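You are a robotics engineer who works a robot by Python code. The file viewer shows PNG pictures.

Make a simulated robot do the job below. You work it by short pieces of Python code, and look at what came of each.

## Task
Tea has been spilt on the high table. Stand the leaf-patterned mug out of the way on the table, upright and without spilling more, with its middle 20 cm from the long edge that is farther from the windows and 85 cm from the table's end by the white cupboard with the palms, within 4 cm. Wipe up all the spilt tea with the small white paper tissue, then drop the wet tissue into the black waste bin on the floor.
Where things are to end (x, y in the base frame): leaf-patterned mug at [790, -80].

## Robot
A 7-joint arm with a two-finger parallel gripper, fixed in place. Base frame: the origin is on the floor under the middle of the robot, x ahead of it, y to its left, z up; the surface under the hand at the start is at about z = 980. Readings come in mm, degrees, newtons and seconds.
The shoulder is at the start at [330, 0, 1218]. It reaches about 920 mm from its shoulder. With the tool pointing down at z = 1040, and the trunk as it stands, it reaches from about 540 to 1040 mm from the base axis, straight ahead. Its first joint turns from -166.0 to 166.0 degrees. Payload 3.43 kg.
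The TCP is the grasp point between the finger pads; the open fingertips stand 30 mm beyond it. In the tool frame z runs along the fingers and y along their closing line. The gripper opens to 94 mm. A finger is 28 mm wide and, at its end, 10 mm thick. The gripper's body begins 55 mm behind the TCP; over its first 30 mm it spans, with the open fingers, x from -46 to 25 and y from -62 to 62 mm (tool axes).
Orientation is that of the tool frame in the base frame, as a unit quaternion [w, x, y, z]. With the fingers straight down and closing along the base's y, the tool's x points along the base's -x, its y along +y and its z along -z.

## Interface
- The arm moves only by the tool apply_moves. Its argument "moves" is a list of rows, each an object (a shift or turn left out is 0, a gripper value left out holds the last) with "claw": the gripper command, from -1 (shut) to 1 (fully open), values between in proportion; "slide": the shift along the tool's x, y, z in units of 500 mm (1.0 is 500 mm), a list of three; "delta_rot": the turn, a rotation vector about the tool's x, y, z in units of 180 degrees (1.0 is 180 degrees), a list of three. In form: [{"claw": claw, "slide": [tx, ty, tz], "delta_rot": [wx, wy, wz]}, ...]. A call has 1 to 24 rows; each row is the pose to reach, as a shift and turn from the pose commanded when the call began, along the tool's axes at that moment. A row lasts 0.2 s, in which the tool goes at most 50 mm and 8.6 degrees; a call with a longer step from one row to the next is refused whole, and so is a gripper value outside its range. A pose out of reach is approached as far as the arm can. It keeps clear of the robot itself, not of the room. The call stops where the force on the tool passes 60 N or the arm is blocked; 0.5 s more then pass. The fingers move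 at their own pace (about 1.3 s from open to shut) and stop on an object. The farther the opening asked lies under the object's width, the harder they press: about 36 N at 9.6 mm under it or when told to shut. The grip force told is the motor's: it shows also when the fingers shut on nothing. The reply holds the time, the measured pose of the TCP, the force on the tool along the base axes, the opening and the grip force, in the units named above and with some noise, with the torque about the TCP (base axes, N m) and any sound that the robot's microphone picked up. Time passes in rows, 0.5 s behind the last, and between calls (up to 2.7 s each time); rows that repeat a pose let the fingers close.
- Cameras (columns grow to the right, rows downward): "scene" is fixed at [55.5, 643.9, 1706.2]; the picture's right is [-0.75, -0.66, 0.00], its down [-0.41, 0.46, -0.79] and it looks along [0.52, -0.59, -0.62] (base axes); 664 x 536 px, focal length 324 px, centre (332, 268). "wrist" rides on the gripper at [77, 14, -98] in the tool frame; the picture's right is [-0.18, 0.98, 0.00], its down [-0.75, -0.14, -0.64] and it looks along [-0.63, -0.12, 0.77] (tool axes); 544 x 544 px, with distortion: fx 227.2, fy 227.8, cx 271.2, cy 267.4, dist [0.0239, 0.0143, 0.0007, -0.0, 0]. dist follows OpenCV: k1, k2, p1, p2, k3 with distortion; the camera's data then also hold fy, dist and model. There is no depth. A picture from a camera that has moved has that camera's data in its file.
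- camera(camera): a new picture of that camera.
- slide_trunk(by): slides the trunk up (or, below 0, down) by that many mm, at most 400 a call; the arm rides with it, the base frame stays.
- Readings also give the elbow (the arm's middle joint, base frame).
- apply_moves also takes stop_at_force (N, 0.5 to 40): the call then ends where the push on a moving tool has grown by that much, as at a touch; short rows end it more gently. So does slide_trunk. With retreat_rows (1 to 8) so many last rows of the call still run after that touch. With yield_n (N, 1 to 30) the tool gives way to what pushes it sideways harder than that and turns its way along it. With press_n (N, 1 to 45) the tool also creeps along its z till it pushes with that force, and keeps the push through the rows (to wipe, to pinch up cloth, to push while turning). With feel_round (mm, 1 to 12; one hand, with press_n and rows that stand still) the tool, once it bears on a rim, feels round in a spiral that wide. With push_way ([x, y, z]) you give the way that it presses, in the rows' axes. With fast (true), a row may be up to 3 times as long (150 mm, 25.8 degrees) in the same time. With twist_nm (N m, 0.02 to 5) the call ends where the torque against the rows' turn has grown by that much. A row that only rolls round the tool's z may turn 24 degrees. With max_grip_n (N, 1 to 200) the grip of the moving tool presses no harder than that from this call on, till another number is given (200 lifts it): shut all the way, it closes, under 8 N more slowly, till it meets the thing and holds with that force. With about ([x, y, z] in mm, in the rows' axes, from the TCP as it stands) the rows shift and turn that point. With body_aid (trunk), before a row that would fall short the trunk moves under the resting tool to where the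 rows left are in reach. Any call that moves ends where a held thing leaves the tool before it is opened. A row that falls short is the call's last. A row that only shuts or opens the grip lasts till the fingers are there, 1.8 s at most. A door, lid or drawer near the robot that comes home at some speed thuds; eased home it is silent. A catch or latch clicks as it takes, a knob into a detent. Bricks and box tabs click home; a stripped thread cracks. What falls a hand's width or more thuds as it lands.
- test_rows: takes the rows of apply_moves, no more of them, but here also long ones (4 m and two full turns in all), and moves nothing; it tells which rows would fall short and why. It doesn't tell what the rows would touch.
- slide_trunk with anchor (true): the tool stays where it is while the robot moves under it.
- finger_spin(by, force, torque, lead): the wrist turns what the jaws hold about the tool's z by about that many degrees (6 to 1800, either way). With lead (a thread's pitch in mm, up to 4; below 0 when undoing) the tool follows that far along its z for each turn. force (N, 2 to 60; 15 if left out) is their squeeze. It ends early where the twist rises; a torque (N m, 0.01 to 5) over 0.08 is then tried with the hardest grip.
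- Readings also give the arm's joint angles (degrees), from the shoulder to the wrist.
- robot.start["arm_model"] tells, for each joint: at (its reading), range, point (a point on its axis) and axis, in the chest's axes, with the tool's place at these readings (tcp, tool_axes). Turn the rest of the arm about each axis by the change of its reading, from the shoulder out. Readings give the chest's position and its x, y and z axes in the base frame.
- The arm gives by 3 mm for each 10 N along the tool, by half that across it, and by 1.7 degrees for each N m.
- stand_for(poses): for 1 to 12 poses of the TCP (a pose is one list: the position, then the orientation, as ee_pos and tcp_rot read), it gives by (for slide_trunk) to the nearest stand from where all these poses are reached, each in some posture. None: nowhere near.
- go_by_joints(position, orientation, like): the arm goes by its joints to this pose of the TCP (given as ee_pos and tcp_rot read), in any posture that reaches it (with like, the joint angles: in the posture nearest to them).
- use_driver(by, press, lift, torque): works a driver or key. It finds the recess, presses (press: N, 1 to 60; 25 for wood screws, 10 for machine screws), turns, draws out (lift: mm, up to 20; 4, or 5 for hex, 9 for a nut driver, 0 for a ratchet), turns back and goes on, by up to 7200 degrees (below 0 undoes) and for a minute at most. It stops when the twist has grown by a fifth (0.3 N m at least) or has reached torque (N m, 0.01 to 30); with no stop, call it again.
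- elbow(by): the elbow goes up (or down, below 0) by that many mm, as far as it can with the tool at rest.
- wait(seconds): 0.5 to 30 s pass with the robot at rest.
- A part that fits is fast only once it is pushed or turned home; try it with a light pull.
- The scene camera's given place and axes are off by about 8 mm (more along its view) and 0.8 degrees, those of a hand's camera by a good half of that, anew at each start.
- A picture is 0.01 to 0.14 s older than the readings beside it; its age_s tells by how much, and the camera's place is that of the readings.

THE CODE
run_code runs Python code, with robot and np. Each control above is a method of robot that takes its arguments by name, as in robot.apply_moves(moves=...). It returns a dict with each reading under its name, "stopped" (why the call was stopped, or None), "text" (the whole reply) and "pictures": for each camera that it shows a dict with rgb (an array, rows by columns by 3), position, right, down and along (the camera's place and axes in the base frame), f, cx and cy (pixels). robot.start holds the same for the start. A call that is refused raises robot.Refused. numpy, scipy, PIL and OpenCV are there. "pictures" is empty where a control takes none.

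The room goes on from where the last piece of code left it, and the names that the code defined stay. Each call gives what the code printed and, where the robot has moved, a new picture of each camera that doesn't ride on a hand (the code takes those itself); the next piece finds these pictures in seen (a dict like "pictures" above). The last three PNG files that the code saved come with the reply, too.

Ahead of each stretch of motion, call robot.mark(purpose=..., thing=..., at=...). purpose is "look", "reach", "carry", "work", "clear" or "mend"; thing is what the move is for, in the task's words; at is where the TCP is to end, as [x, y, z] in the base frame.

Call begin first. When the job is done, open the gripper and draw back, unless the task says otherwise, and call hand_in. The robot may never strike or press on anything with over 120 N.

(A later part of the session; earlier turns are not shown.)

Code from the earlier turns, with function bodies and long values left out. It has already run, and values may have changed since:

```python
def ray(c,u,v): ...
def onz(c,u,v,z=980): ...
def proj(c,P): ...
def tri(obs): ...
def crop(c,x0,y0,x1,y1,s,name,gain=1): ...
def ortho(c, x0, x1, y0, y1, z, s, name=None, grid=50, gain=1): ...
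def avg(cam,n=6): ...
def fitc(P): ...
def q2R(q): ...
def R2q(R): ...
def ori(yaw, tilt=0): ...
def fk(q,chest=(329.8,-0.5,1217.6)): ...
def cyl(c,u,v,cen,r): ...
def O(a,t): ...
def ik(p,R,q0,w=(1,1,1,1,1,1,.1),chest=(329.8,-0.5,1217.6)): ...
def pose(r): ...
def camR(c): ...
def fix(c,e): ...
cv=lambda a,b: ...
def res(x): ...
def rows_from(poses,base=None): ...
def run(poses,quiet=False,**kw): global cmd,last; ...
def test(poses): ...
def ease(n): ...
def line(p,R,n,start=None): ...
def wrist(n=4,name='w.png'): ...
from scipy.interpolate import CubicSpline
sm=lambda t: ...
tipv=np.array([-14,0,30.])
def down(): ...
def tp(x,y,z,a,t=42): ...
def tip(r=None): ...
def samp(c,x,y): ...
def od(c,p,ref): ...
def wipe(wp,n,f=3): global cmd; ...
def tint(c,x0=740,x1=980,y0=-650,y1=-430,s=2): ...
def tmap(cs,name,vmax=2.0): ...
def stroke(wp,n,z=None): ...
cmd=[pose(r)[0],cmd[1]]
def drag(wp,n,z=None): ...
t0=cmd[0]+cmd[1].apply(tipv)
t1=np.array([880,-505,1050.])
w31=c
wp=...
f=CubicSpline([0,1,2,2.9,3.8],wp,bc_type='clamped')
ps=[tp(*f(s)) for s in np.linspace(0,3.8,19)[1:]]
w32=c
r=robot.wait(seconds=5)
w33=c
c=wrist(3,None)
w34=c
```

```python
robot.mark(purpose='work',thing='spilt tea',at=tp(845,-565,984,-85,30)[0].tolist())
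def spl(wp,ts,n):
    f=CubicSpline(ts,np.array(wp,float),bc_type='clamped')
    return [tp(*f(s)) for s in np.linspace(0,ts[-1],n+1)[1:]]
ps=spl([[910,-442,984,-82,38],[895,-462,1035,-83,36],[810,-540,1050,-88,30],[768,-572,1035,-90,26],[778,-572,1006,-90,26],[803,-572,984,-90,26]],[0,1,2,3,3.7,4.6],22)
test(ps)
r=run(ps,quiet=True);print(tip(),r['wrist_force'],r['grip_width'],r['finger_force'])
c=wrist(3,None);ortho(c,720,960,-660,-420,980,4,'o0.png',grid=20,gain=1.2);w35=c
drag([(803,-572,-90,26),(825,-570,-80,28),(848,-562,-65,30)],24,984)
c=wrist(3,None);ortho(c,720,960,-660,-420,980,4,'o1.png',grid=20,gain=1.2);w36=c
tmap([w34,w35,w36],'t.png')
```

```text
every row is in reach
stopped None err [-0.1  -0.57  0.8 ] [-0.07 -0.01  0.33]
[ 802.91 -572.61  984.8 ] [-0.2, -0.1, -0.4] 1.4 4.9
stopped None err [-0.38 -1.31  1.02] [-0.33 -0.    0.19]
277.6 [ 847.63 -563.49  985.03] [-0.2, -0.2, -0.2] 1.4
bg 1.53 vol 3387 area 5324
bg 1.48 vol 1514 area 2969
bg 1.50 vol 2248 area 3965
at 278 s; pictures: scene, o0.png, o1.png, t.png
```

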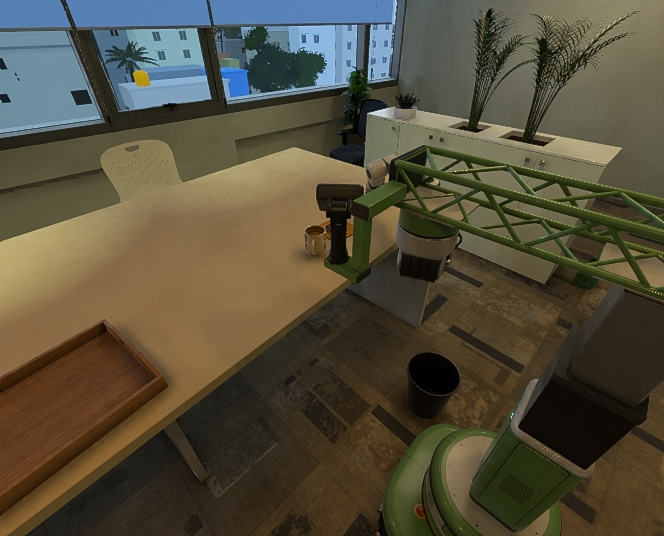

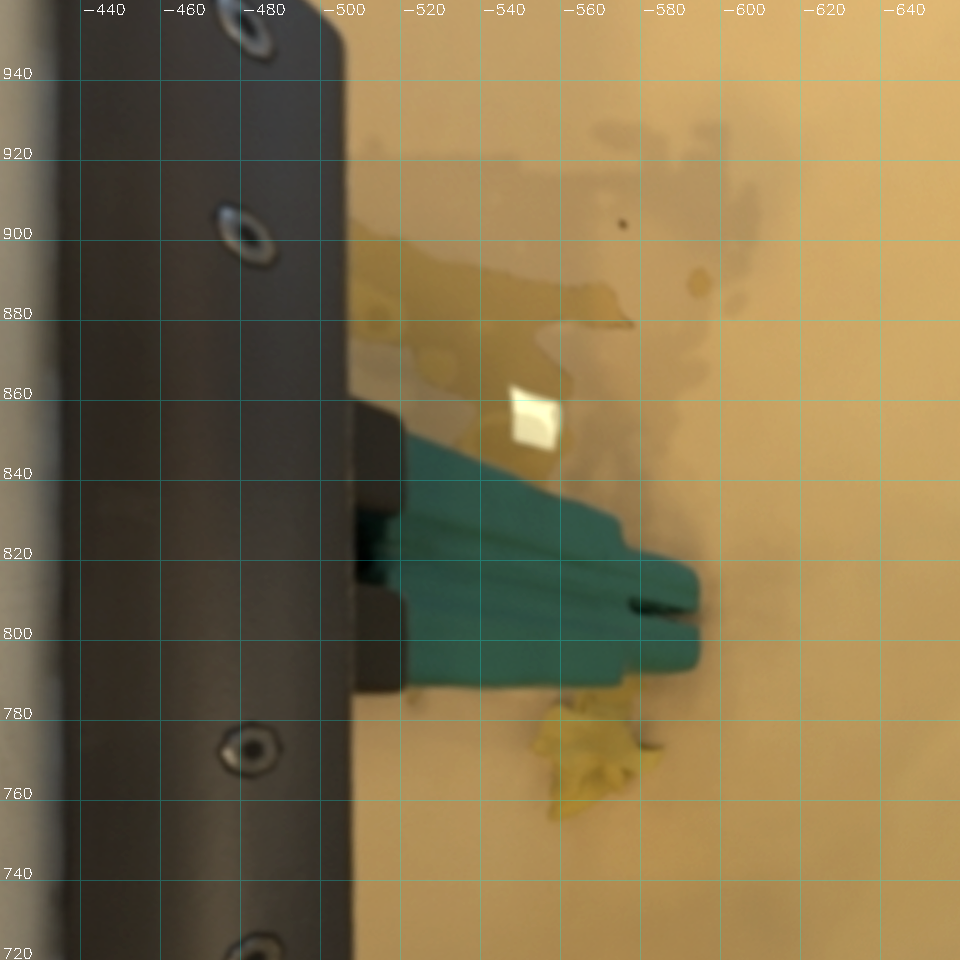

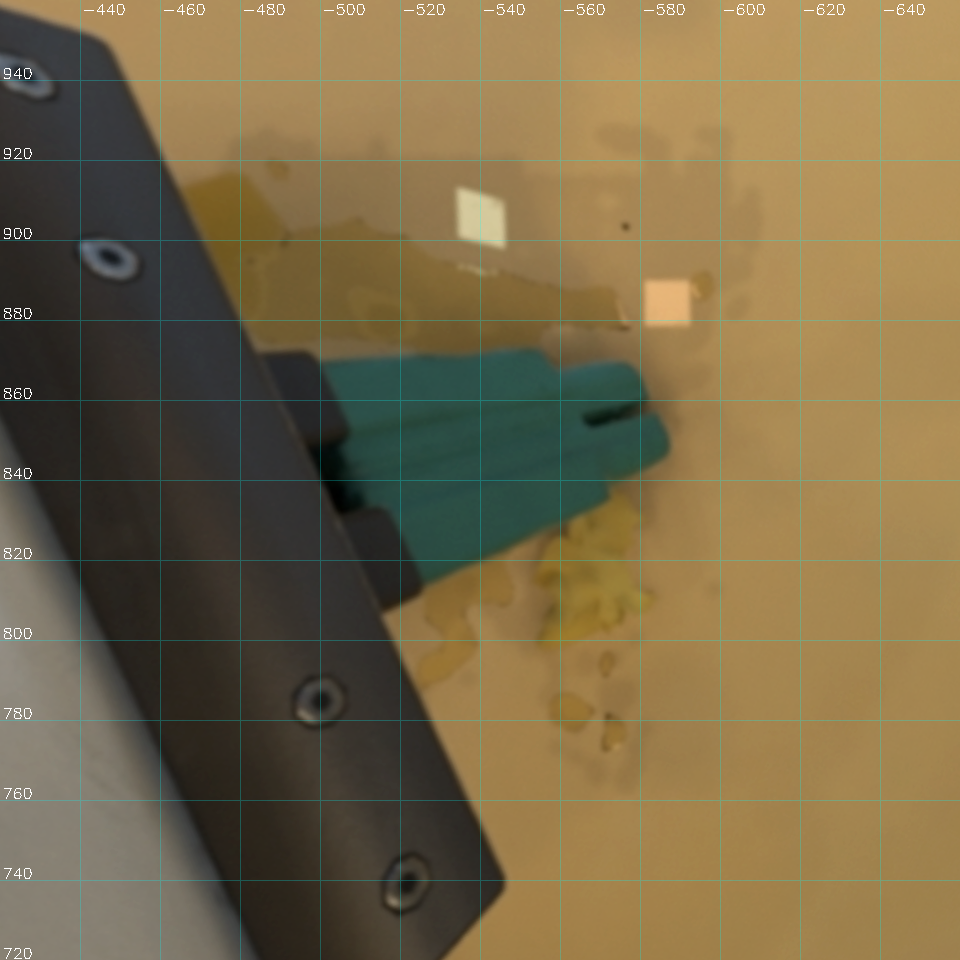

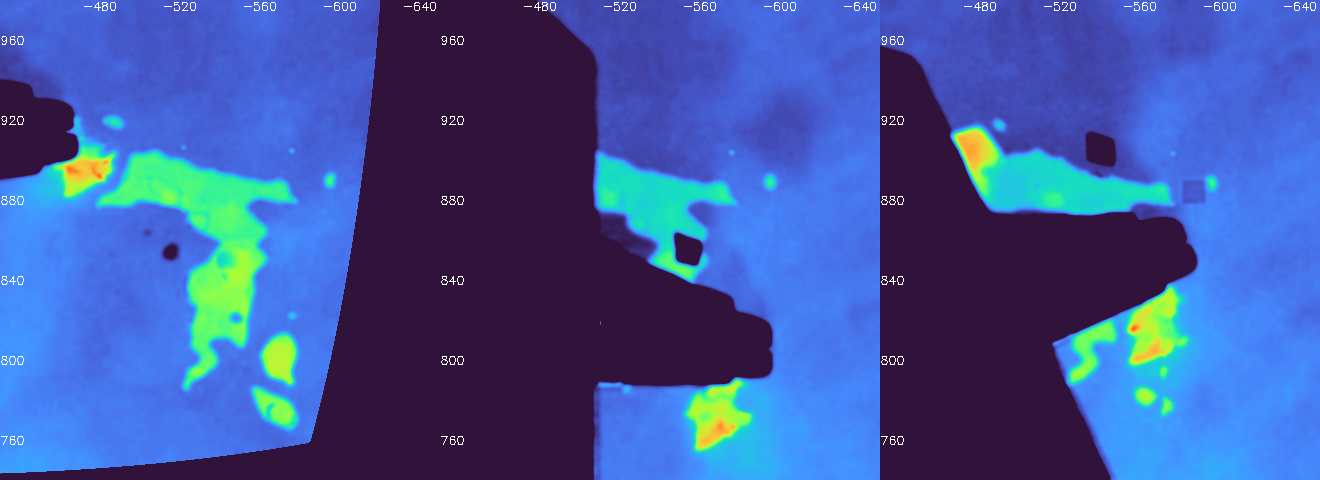

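```python
robot.mark(purpose='work',thing='spilt tea',at=tp(892,-540,983,-70,34)[0].tolist())
r=robot.wait(seconds=4)
ps=spl([[848,-562,984,-65,30],[832,-556,1022,-72,28],[803,-538,1036,-86,26],[793,-531,1022,-92,26],[803,-532,1000,-92,26],[822,-535,983.5,-92,26]],[0,1,1.9,2.6,3.3,4.2],18)
r=run(ps,quiet=True);print(tip(),r['wrist_force'],r['grip_width'],r['finger_force'])
c=wrist(3,None);ortho(c,720,960,-660,-420,980,4,'o0.png',grid=20,gain=1.2);w37=c
drag([(822,-535,-92,26),(838,-541,-88,29),(855,-545,-82,32)],24,983)
drag([(855,-545,-82,32),(874,-546,-76,34),(892,-540,-68,35)],24,983)
c=wrist(3,None);ortho(c,720,960,-660,-420,980,4,'o1.png',grid=20,gain=1.2);w38=c
tmap([w36,w37,w38],'t.png')
```

```text
stopped None err [-1.32 -1.87 -0.7 ] [-0.01  0.05  0.07]
[ 820.65 -536.87  982.8 ] [-0.2, 0.0, -0.1] 1.4 4.4
stopped None err [-0.84 -1.29  0.84] [-0.11 -0.07  0.04]
291.0 [ 854.2  -546.35  983.85] [-0.3, 0.4, 0.0] 1.4
stopped None err [ 0.65 -0.52  0.9 ] [-0.12 -0.13  0.18]
296.4 [ 892.74 -540.58  983.91] [0.2, -0.1, 0.5] 1.4
bg 1.50 vol 2248 area 3965
bg 1.51 vol 2467 area 4706
bg 1.54 vol 1537 area 2480
at 296 s; pictures: scene, o0.png, o1.png, t.png
```

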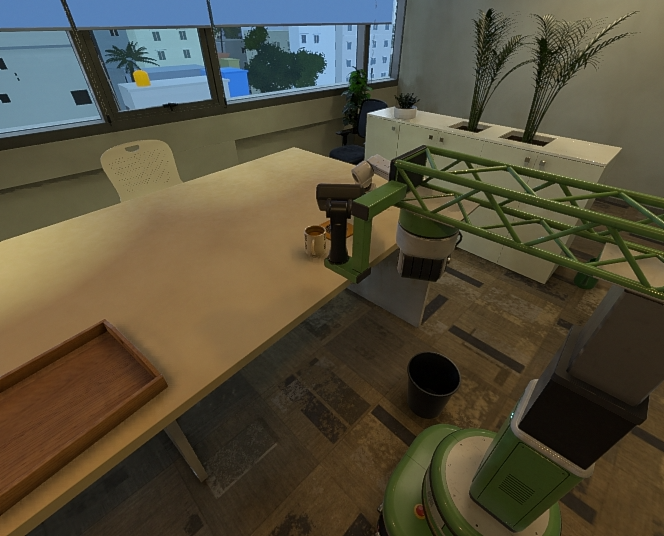

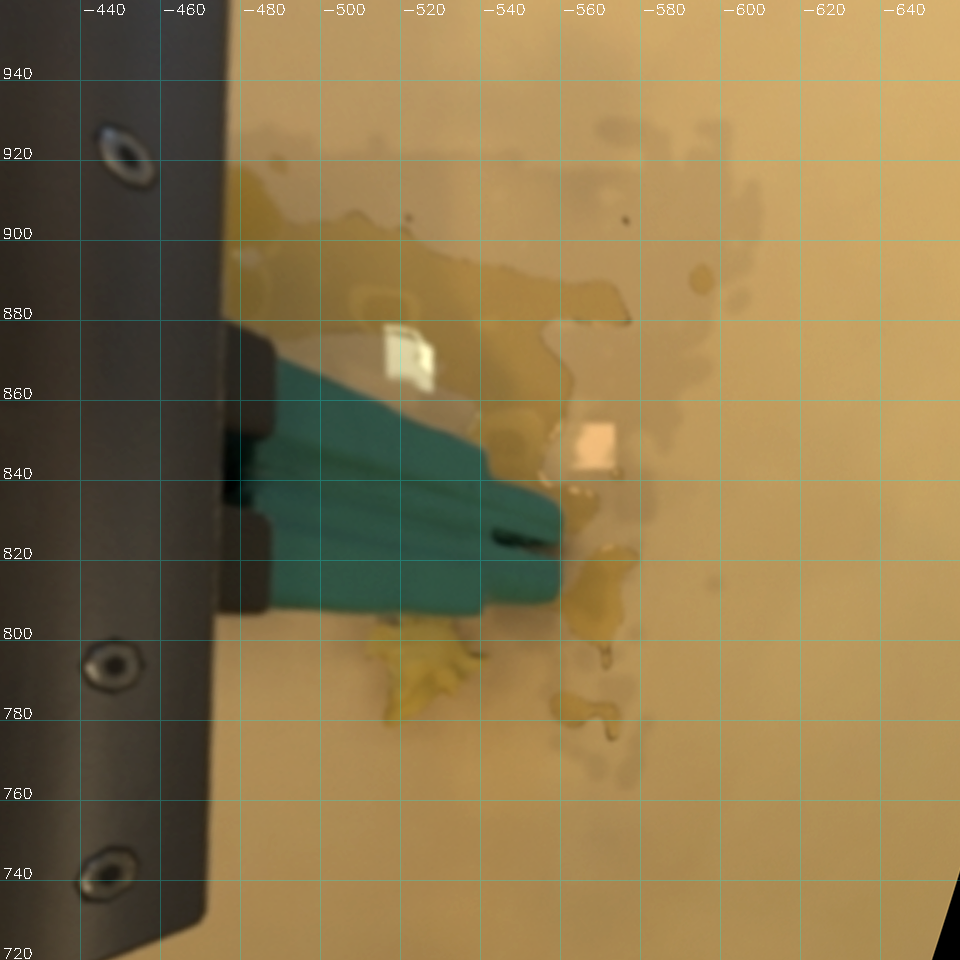

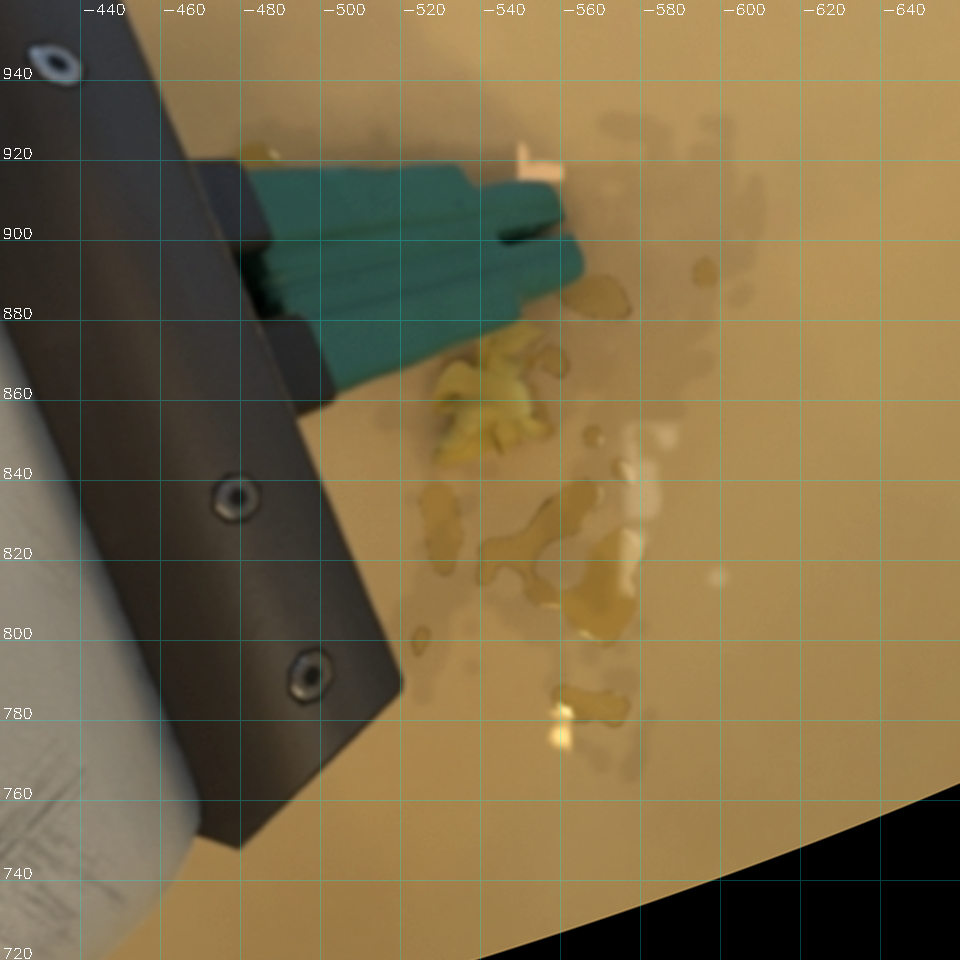

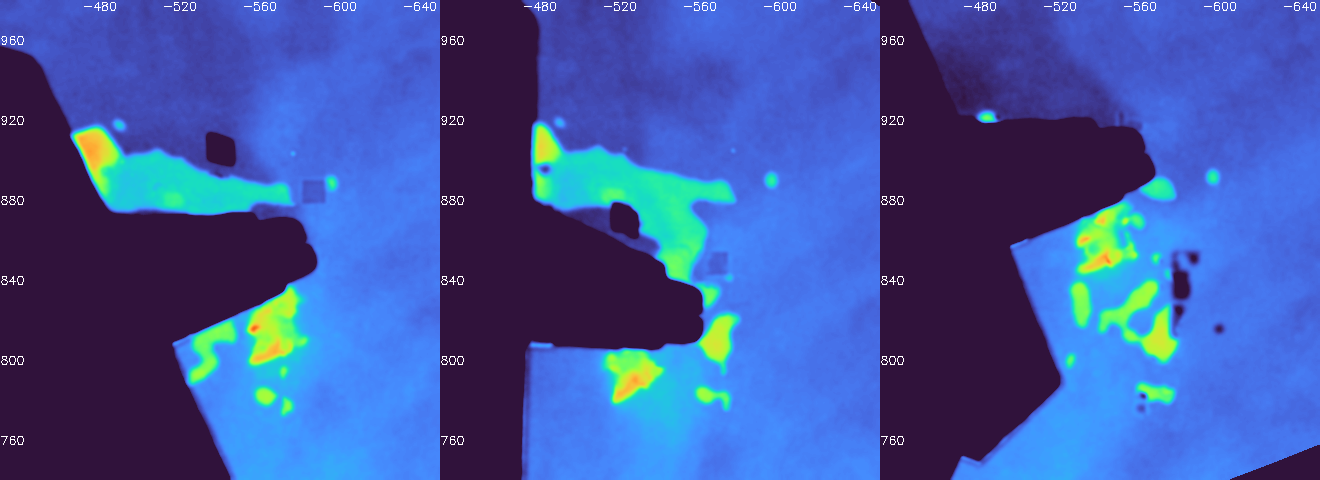

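```python
robot.mark(purpose='work',thing='spilt tea',at=tp(906,-442,983,-10,35)[0].tolist())
drag([(892,-540,-68,35),(898,-522,-40,35),(897,-495,-15,35)],24,982.5)
drag([(897,-495,-15,35),(901,-470,-10,35),(906,-444,-10,35)],24,982.5)
r=robot.wait(seconds=10)
c=wrist(3,None);ortho(c,720,960,-660,-420,980,4,'o0.png',grid=20,gain=1.2);w39=c
robot.mark(purpose='work',thing='spilt tea',at=tp(815,-560,983,-60,26)[0].tolist())
ps=spl([[906,-444,982.5,-10,35],[900,-462,1030,-14,34],[835,-530,1048,-40,29],[775,-572,1040,-60,26]],[0,1,2,3],15)
r=run(ps,quiet=True);print(tip(),r['wrist_force'],r['grip_width'],r['finger_force'])
c=wrist(4,None);ortho(c,720,960,-660,-420,980,4,'o1.png',grid=20,gain=1.2);w40=c
tmap([w34,w39,w40],'t.png')
```

```text
stopped None err [ 0.54 -0.59  0.2 ] [-0.27 -0.19  0.1 ]
301.8 [ 897.65 -495.73  982.72] [0.3, -0.3, 0.1] 1.4
stopped None err [ 0.45 -0.2  -0.3 ] [-0.18  0.22  0.32]
307.0 [ 906.33 -444.27  982.18] [-0.3, -1.0, -0.2] 1.4
stopped None err [-0.32 -1.69  0.4 ] [-0.35 -0.05  0.46]
[ 774.72 -573.89 1040.4 ] [-0.7, 0.6, 0.3] 1.4 4.3
bg 1.53 vol 3387 area 5324
bg 1.50 vol 2171 area 3644
bg 1.45 vol 2451 area 3792
at 323 s; pictures: scene, o0.png, o1.png, t.png
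```

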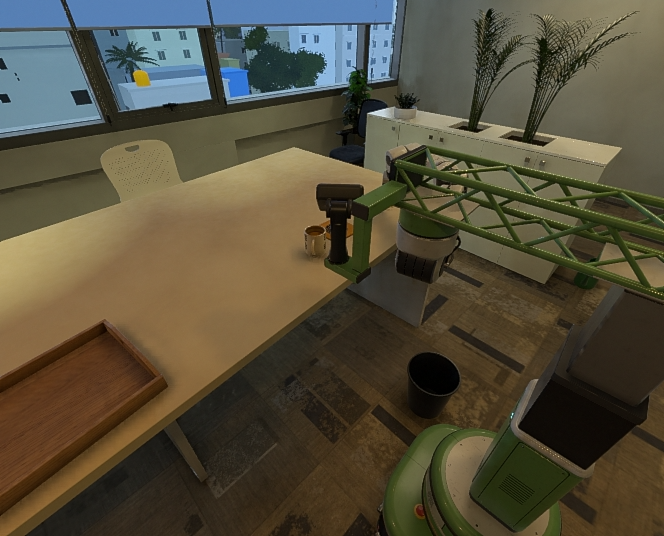

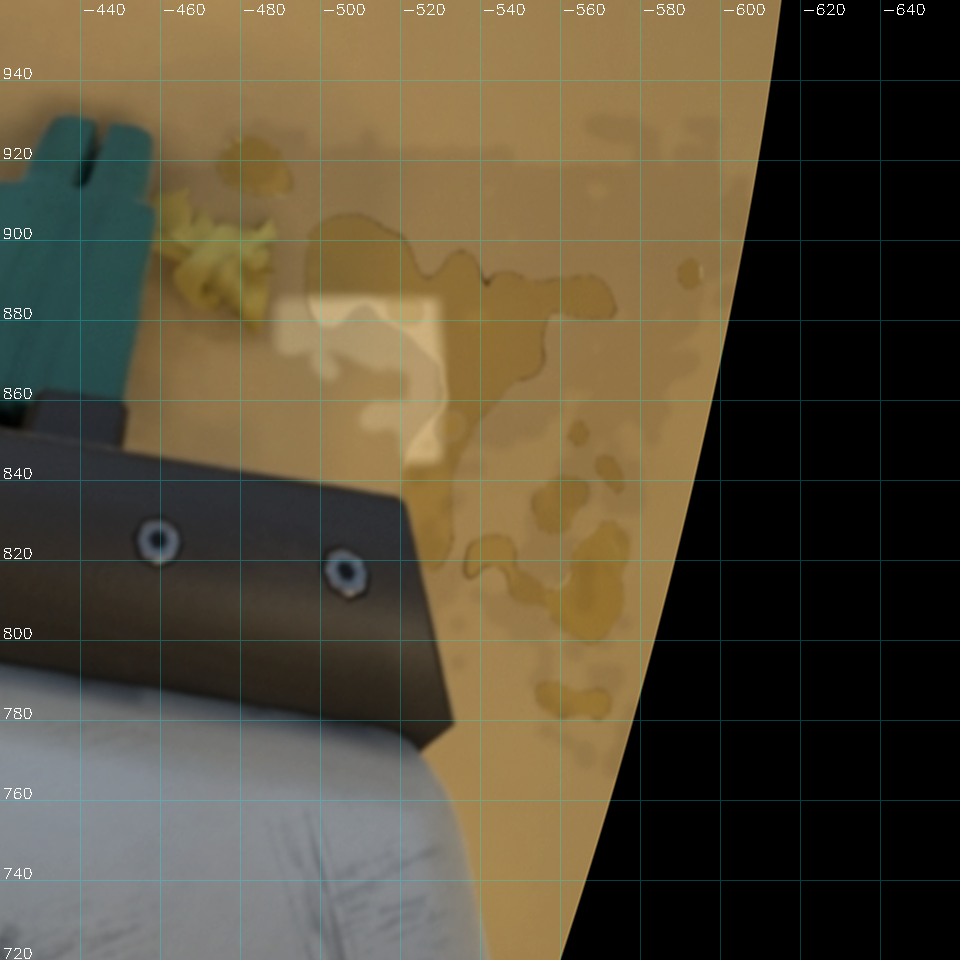

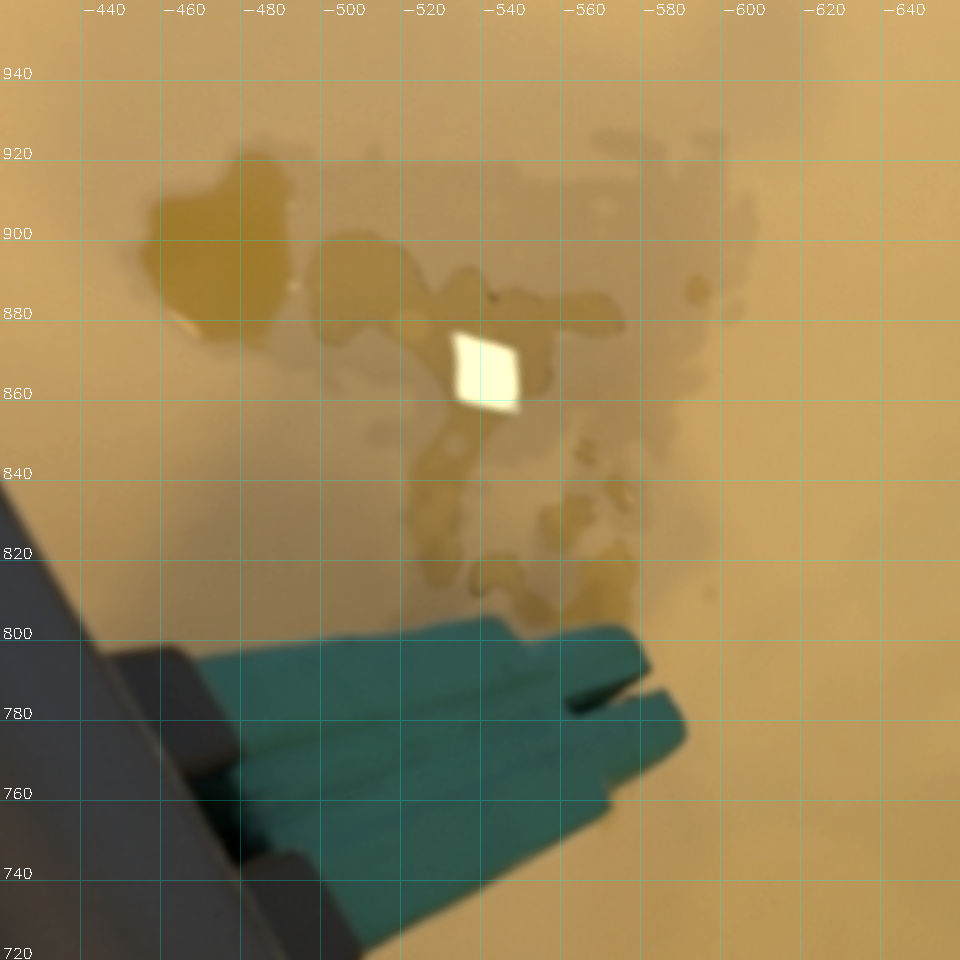

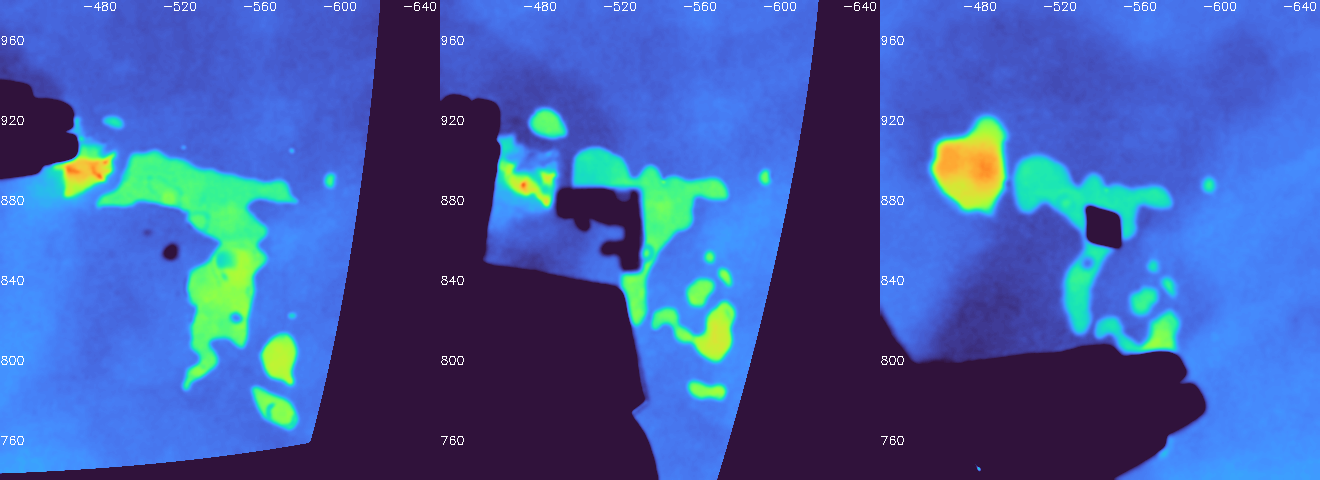

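```python
robot.mark(purpose='work',thing='spilt tea',at=tp(906,-446,983,-10,35)[0].tolist())
ps=spl([[775,-572,1040,-60,26],[781,-573,1008,-76,26],[806,-573,982.5,-85,26]],[0,1,2],8)
r=run(ps,quiet=True)
drag([(806,-573,-85,26),(840,-570,-75,30),(872,-553,-55,33)],24,982)
drag([(872,-553,-55,33),(887,-528,-30,35),(895,-498,-15,35)],24,982)
drag([(895,-498,-15,35),(901,-472,-10,35),(906,-446,-10,35)],24,982)
r=robot.wait(seconds=10)
ps=spl([[906,-446,982,-10,35],[900,-462,1030,-14,34],[850,-505,1048,-45,29],[805,-535,1040,-75,26]],[0,1,2,3],14)
r=run(ps,quiet=True);print(tip(),r['wrist_force'],r['grip_width'],r['finger_force'])
c=wrist(4,None);ortho(c,720,960,-660,-420,980,4,'o1.png',grid=20,gain=1.2);w41=c
tmap([w34,w40,w41],'t.png')
```

```text
stopped None err [-1.25 -1.47 -0.3 ] [-0.34  0.05  0.31]
stopped None err [ 0.34 -1.67  0.81] [-0.25  0.02  0.06]
330.5 [ 872.33 -554.81  982.83] [0.4, -1.7, 0.6] 1.4
stopped None err [-0.86 -0.79 -1.3 ] [-0.07  0.26  0.02]
335.6 [ 894.   -498.82  980.67] [0.7, 0.4, -0.1] 1.4
stopped None err [-1.75 -1.3  -0.2 ] [-0.09 -0.04  0.35]
340.8 [ 904.28 -447.31  981.8 ] [0.6, -0.4, -1.5] 1.4
Traceback (most recent call last):
  File "code51", line 10, in <module>
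    r=run(ps,quiet=True);print(tip(),r['wrist_force'],r['grip_width'],r['finger_force'])
  File "code10", line 13, in run
    r=robot.apply_moves(moves=rows_from(poses),**kw);last=r
Refused: row 10 steps farther than a row can; nothing moved
at 351 s; pictures: scene
```

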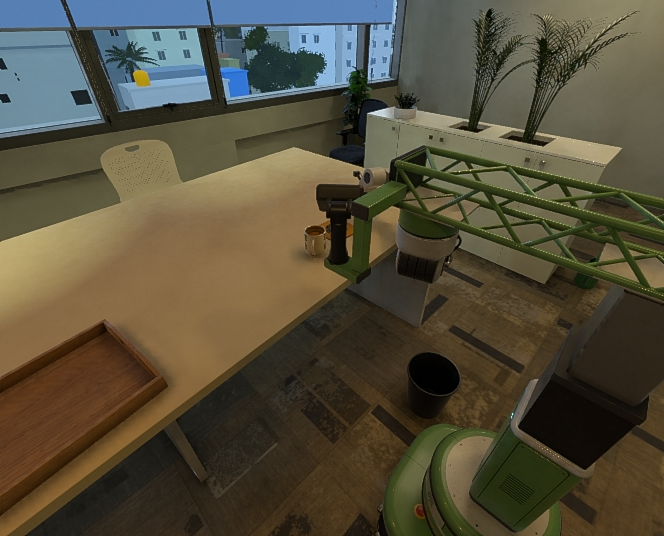

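```python
w41a=wrist(3,None)
ps=spl([[906,-446,982,-10,35],[900,-462,1030,-18,34],[850,-505,1048,-45,29],[800,-535,1040,-70,26]],[0,1,2,3],15)
r=run(ps,quiet=True);print(tip(),r['wrist_force'],r['grip_width'],r['finger_force'])
c=wrist(4,None);ortho(c,720,960,-660,-420,980,4,'o1.png',grid=20,gain=1.2);w41=c
tmap([w40,w41a,w41],'t.png')
```

```text
stopped None err [-0.21 -1.73  1.  ] [-0.37  0.29 -0.02]
[ 799.63 -536.95 1041.  ] [-0.8, -0.9, -0.7] 1.4 4.7
bg 1.45 vol 2451 area 3792
bg 1.50 vol 1612 area 2829
bg 1.50 vol 2189 area 3393
at 357 s; pictures: scene, o1.png, t.png
```

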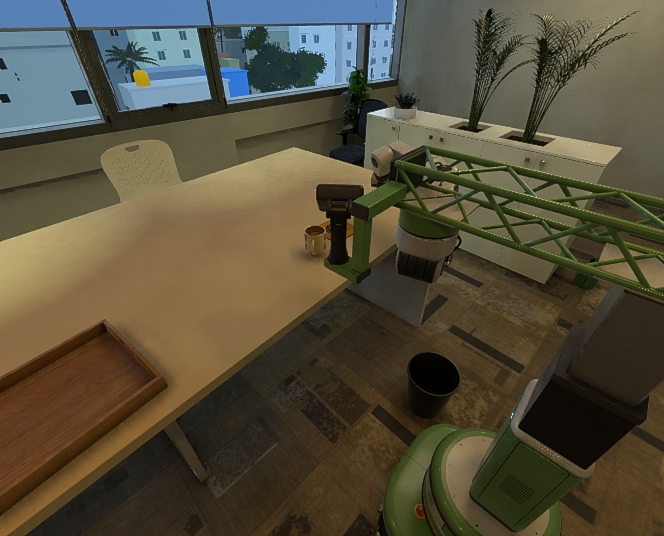

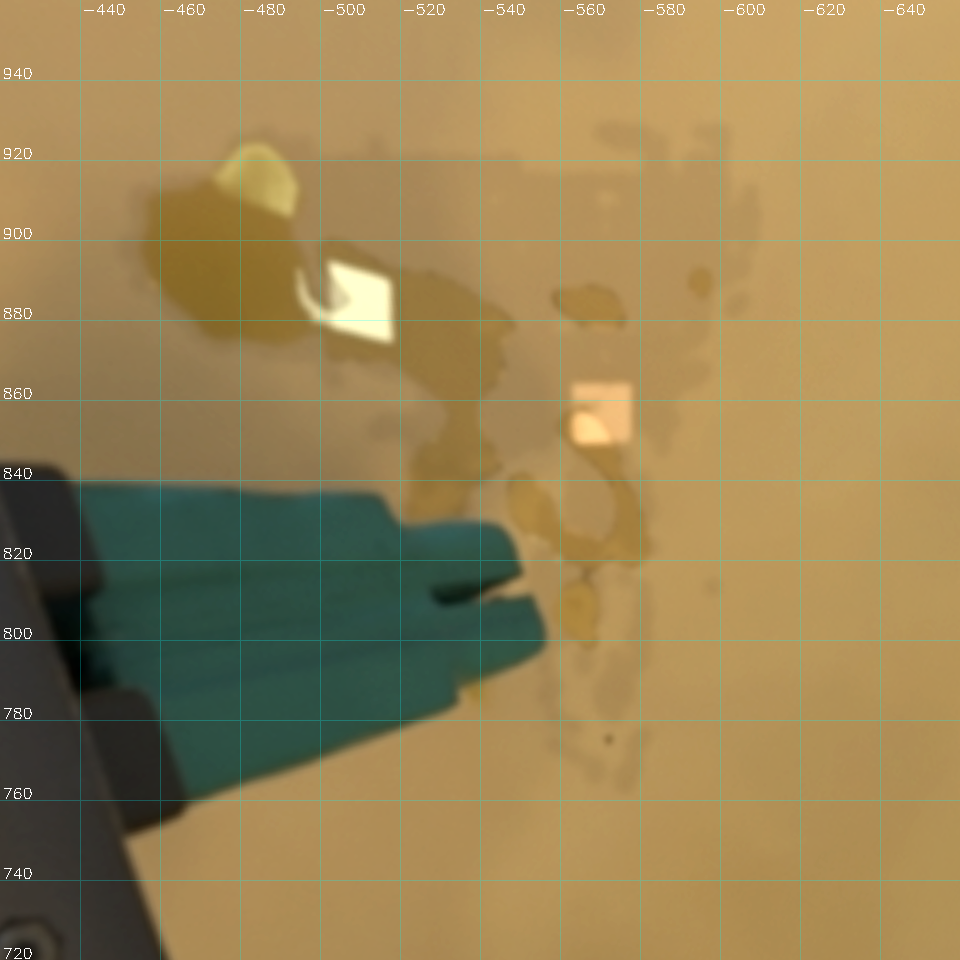

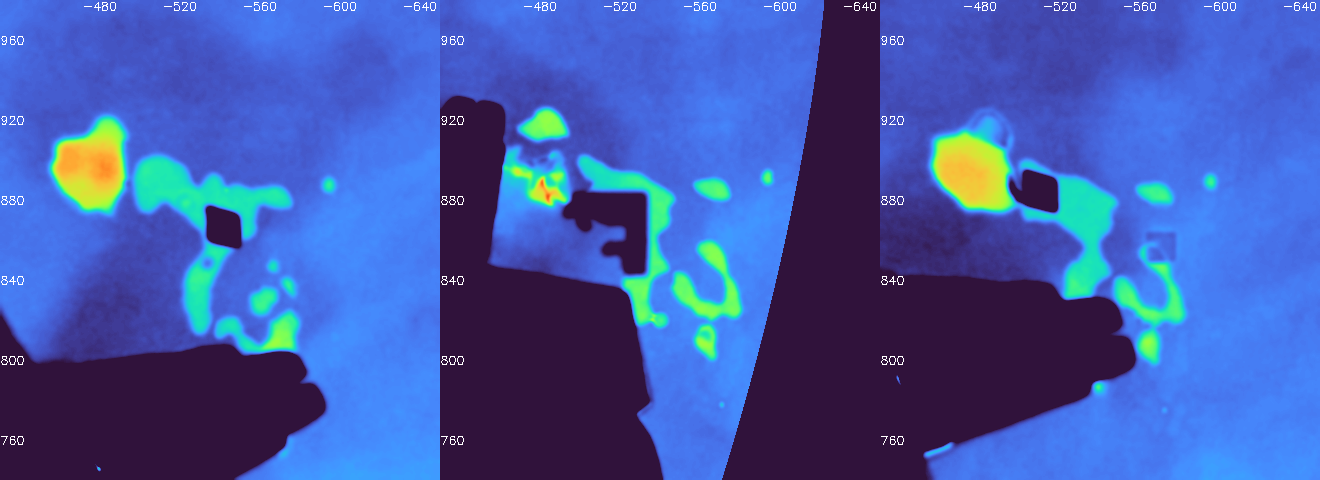

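```python
robot.mark(purpose='work',thing='spilt tea',at=tp(880,-496,982,-50,28)[0].tolist())
ps=spl([[800,-535,1040,-70,26],[865,-490,1046,-58,27],[908,-468,1034,-50,28],[900,-476,1006,-50,28],[880,-496,982,-50,28]],[0,1,2,2.8,3.8],17)
r=run(ps,quiet=True);print(tip(),r['wrist_force'],r['grip_width'],r['finger_force'])
w42=wrist(4,None);ortho(w42,840,960,-550,-430,980,7,'o0.png',grid=20,gain=1.3)
r=robot.wait(seconds=30)
w43=wrist(4,None);ortho(w43,840,960,-550,-430,980,7,'o1.png',grid=20,gain=1.3)
tmap([w41,w42,w43],'t.png')
```

```text
stopped None err [-0.49 -1.92  0.14] [-0.1   0.19 -0.17]
[ 879.39 -497.98  982.14] [0.9, 0.8, 0.6] 1.4 4.9
bg 1.50 vol 2189 area 3393
bg 1.54 vol 1203 area 2168
bg 1.53 vol 1147 area 2110
at 391 s; pictures: scene, o0.png, o1.png, t.png
```

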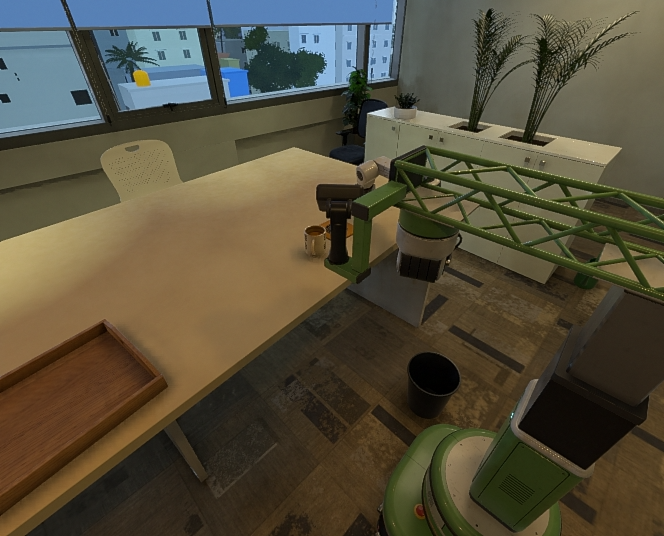

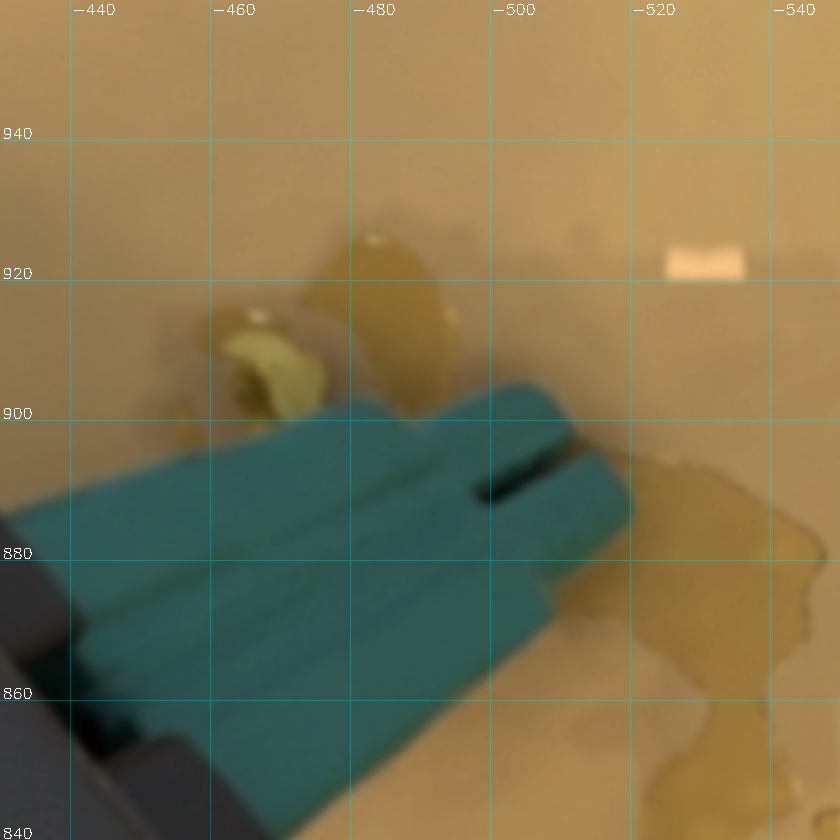

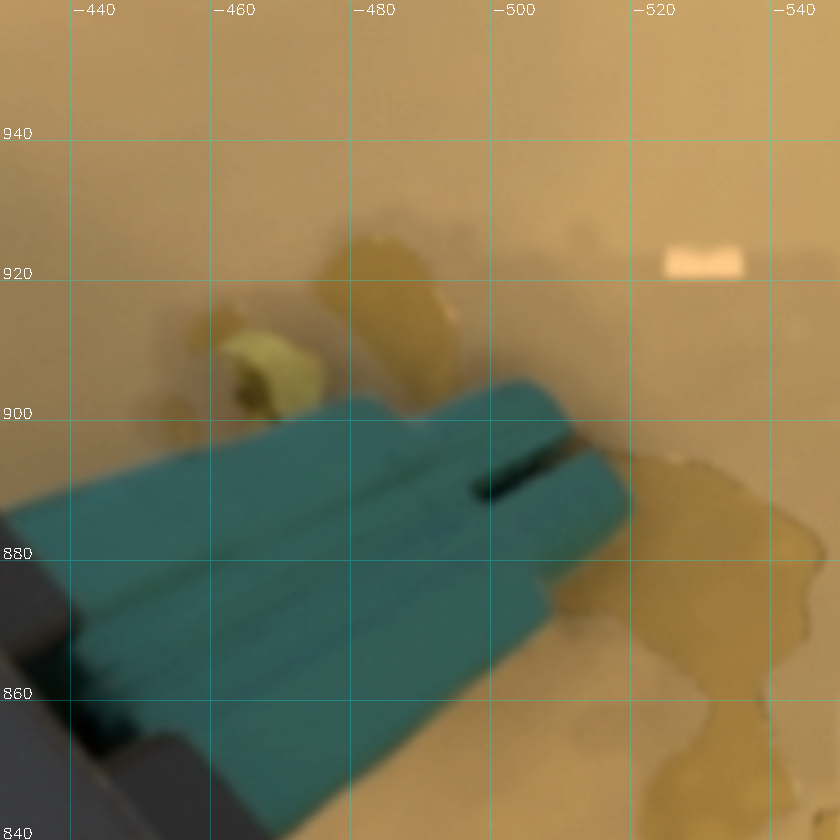

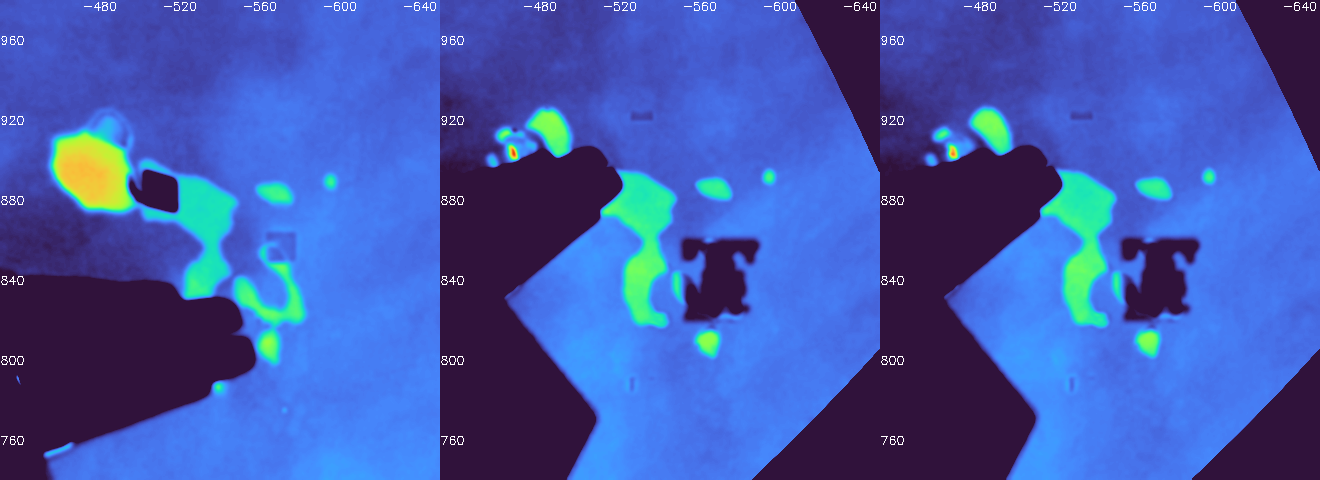

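```python
ps=spl([[880,-496,982,-50,28],[886,-486,1024,-50,28],[850,-500,1046,-55,27],[792,-532,1040,-62,26]],[0,1.2,2.1,3.1],13)
r=run(ps,quiet=True);print(tip(),r['wrist_force'],r['grip_width'],r['finger_force'])
c=wrist(6,None);ortho(c,720,960,-660,-420,980,4,'o1.png',grid=20,gain=1.2);w44=c
tmap([w40,w41,w44],'t.png')
```

```text
stopped None err [-2.13 -2.3  -0.3 ] [-0.3   0.05  0.19]
[ 789.84 -534.48 1039.7 ] [0.7, -0.3, -0.3] 1.4 4.2
bg 1.45 vol 2451 area 3792
bg 1.50 vol 2189 area 3393
bg 1.50 vol 2322 area 3547
at 394 s; pictures: scene, o1.png, t.png
```

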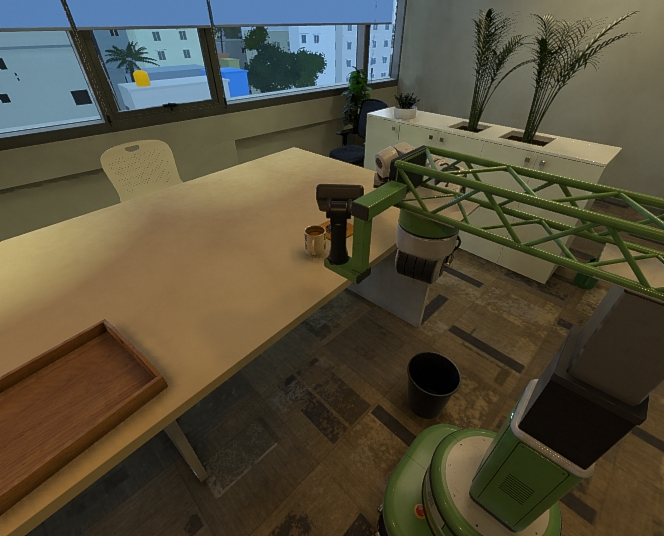

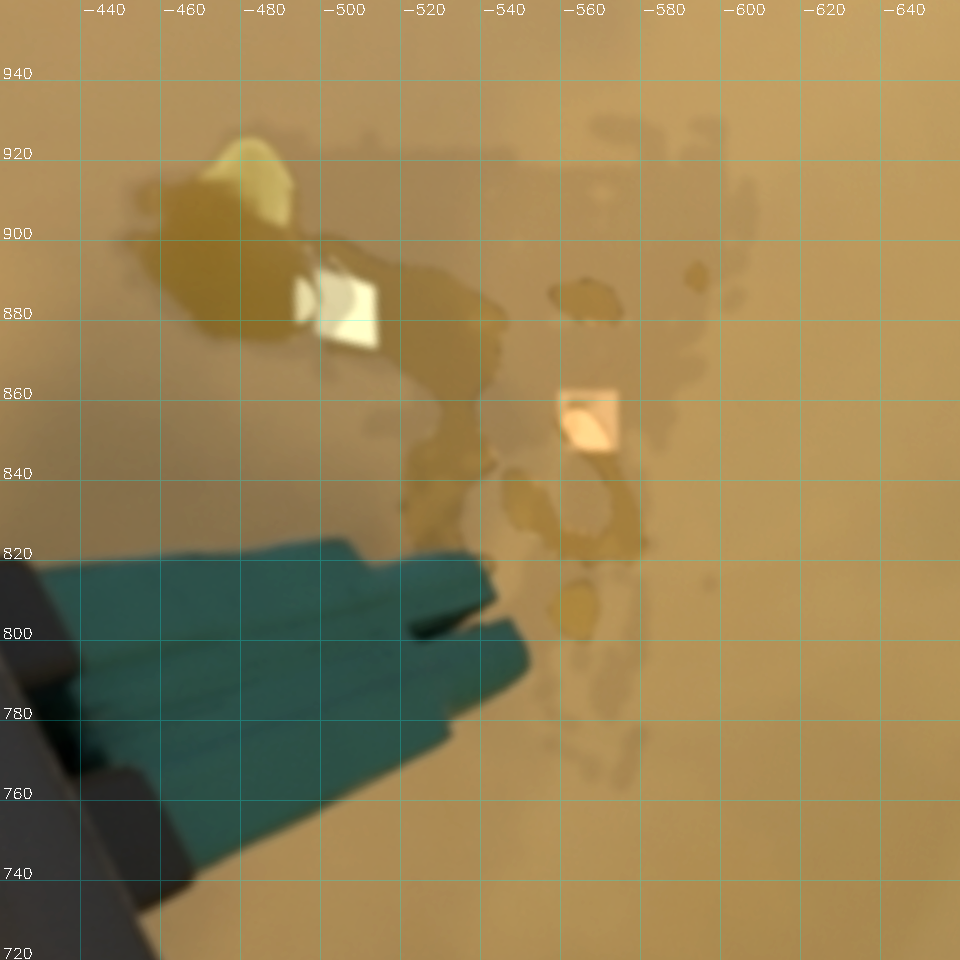

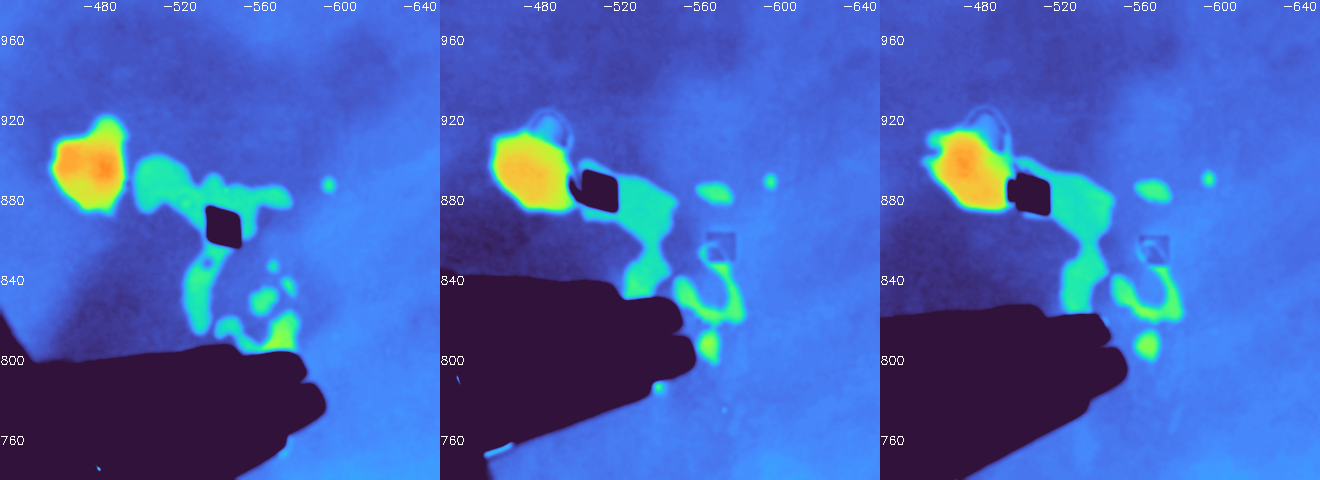

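```python
robot.mark(purpose='work',thing='spilt tea',at=tp(906,-458,982,-20,28)[0].tolist())
ps=spl([[792,-532,1040,-62,26],[810,-534,1010,-78,26],[838,-535,982.5,-88,26]],[0,1,2],8)
r=run(ps,quiet=True)
drag([(838,-535,-88,26),(866,-538,-72,30),(889,-526,-45,32)],24,982)
drag([(889,-526,-45,32),(899,-492,-26,30),(906,-458,-20,28)],24,982)
ps=[(*tp(906,-458,982,-20,28),-0.7)]
for s in ease(6):
    ps.append((*tp(906-14*s**2,-458-14*s**2,982+36*s,-20,28-4*s),-0.7 if s<0.6 else 0.1))
r=run(ps,quiet=True)
w45=wrist(4,None);ortho(w45,840,960,-550,-430,983,7,'o0.png',grid=10,gain=1.3)
r=robot.wait(seconds=25)
w46=wrist(6,None);ortho(w46,840,960,-550,-430,983,7,'o1.png',grid=10,gain=1.3)
tmap([w44,w45,w46],'t.png')
```

```text
stopped None err [-0.68 -0.07 -0.7 ] [-0.33  0.13  0.05]
stopped None err [-1.75 -0.55  0.34] [-0.47  0.03  0.1 ]
401.6 [ 887.23 -526.81  982.36] [-0.1, 0.7, 0.4] 1.4
stopped None err [-0.28 -0.99  1.14] [-0.21  0.19  0.  ]
406.7 [ 905.61 -459.11  983.14] [-0.4, -0.2, -0.3] 1.4
stopped None err [-0.85 -0.5  -0.2 ] [-0.3   0.13 -0.09]
bg 1.50 vol 2322 area 3547
bg 1.53 vol 699 area 1350
bg 1.53 vol 677 area 1313
at 434 s; pictures: scene, o0.png, o1.png, t.png
```

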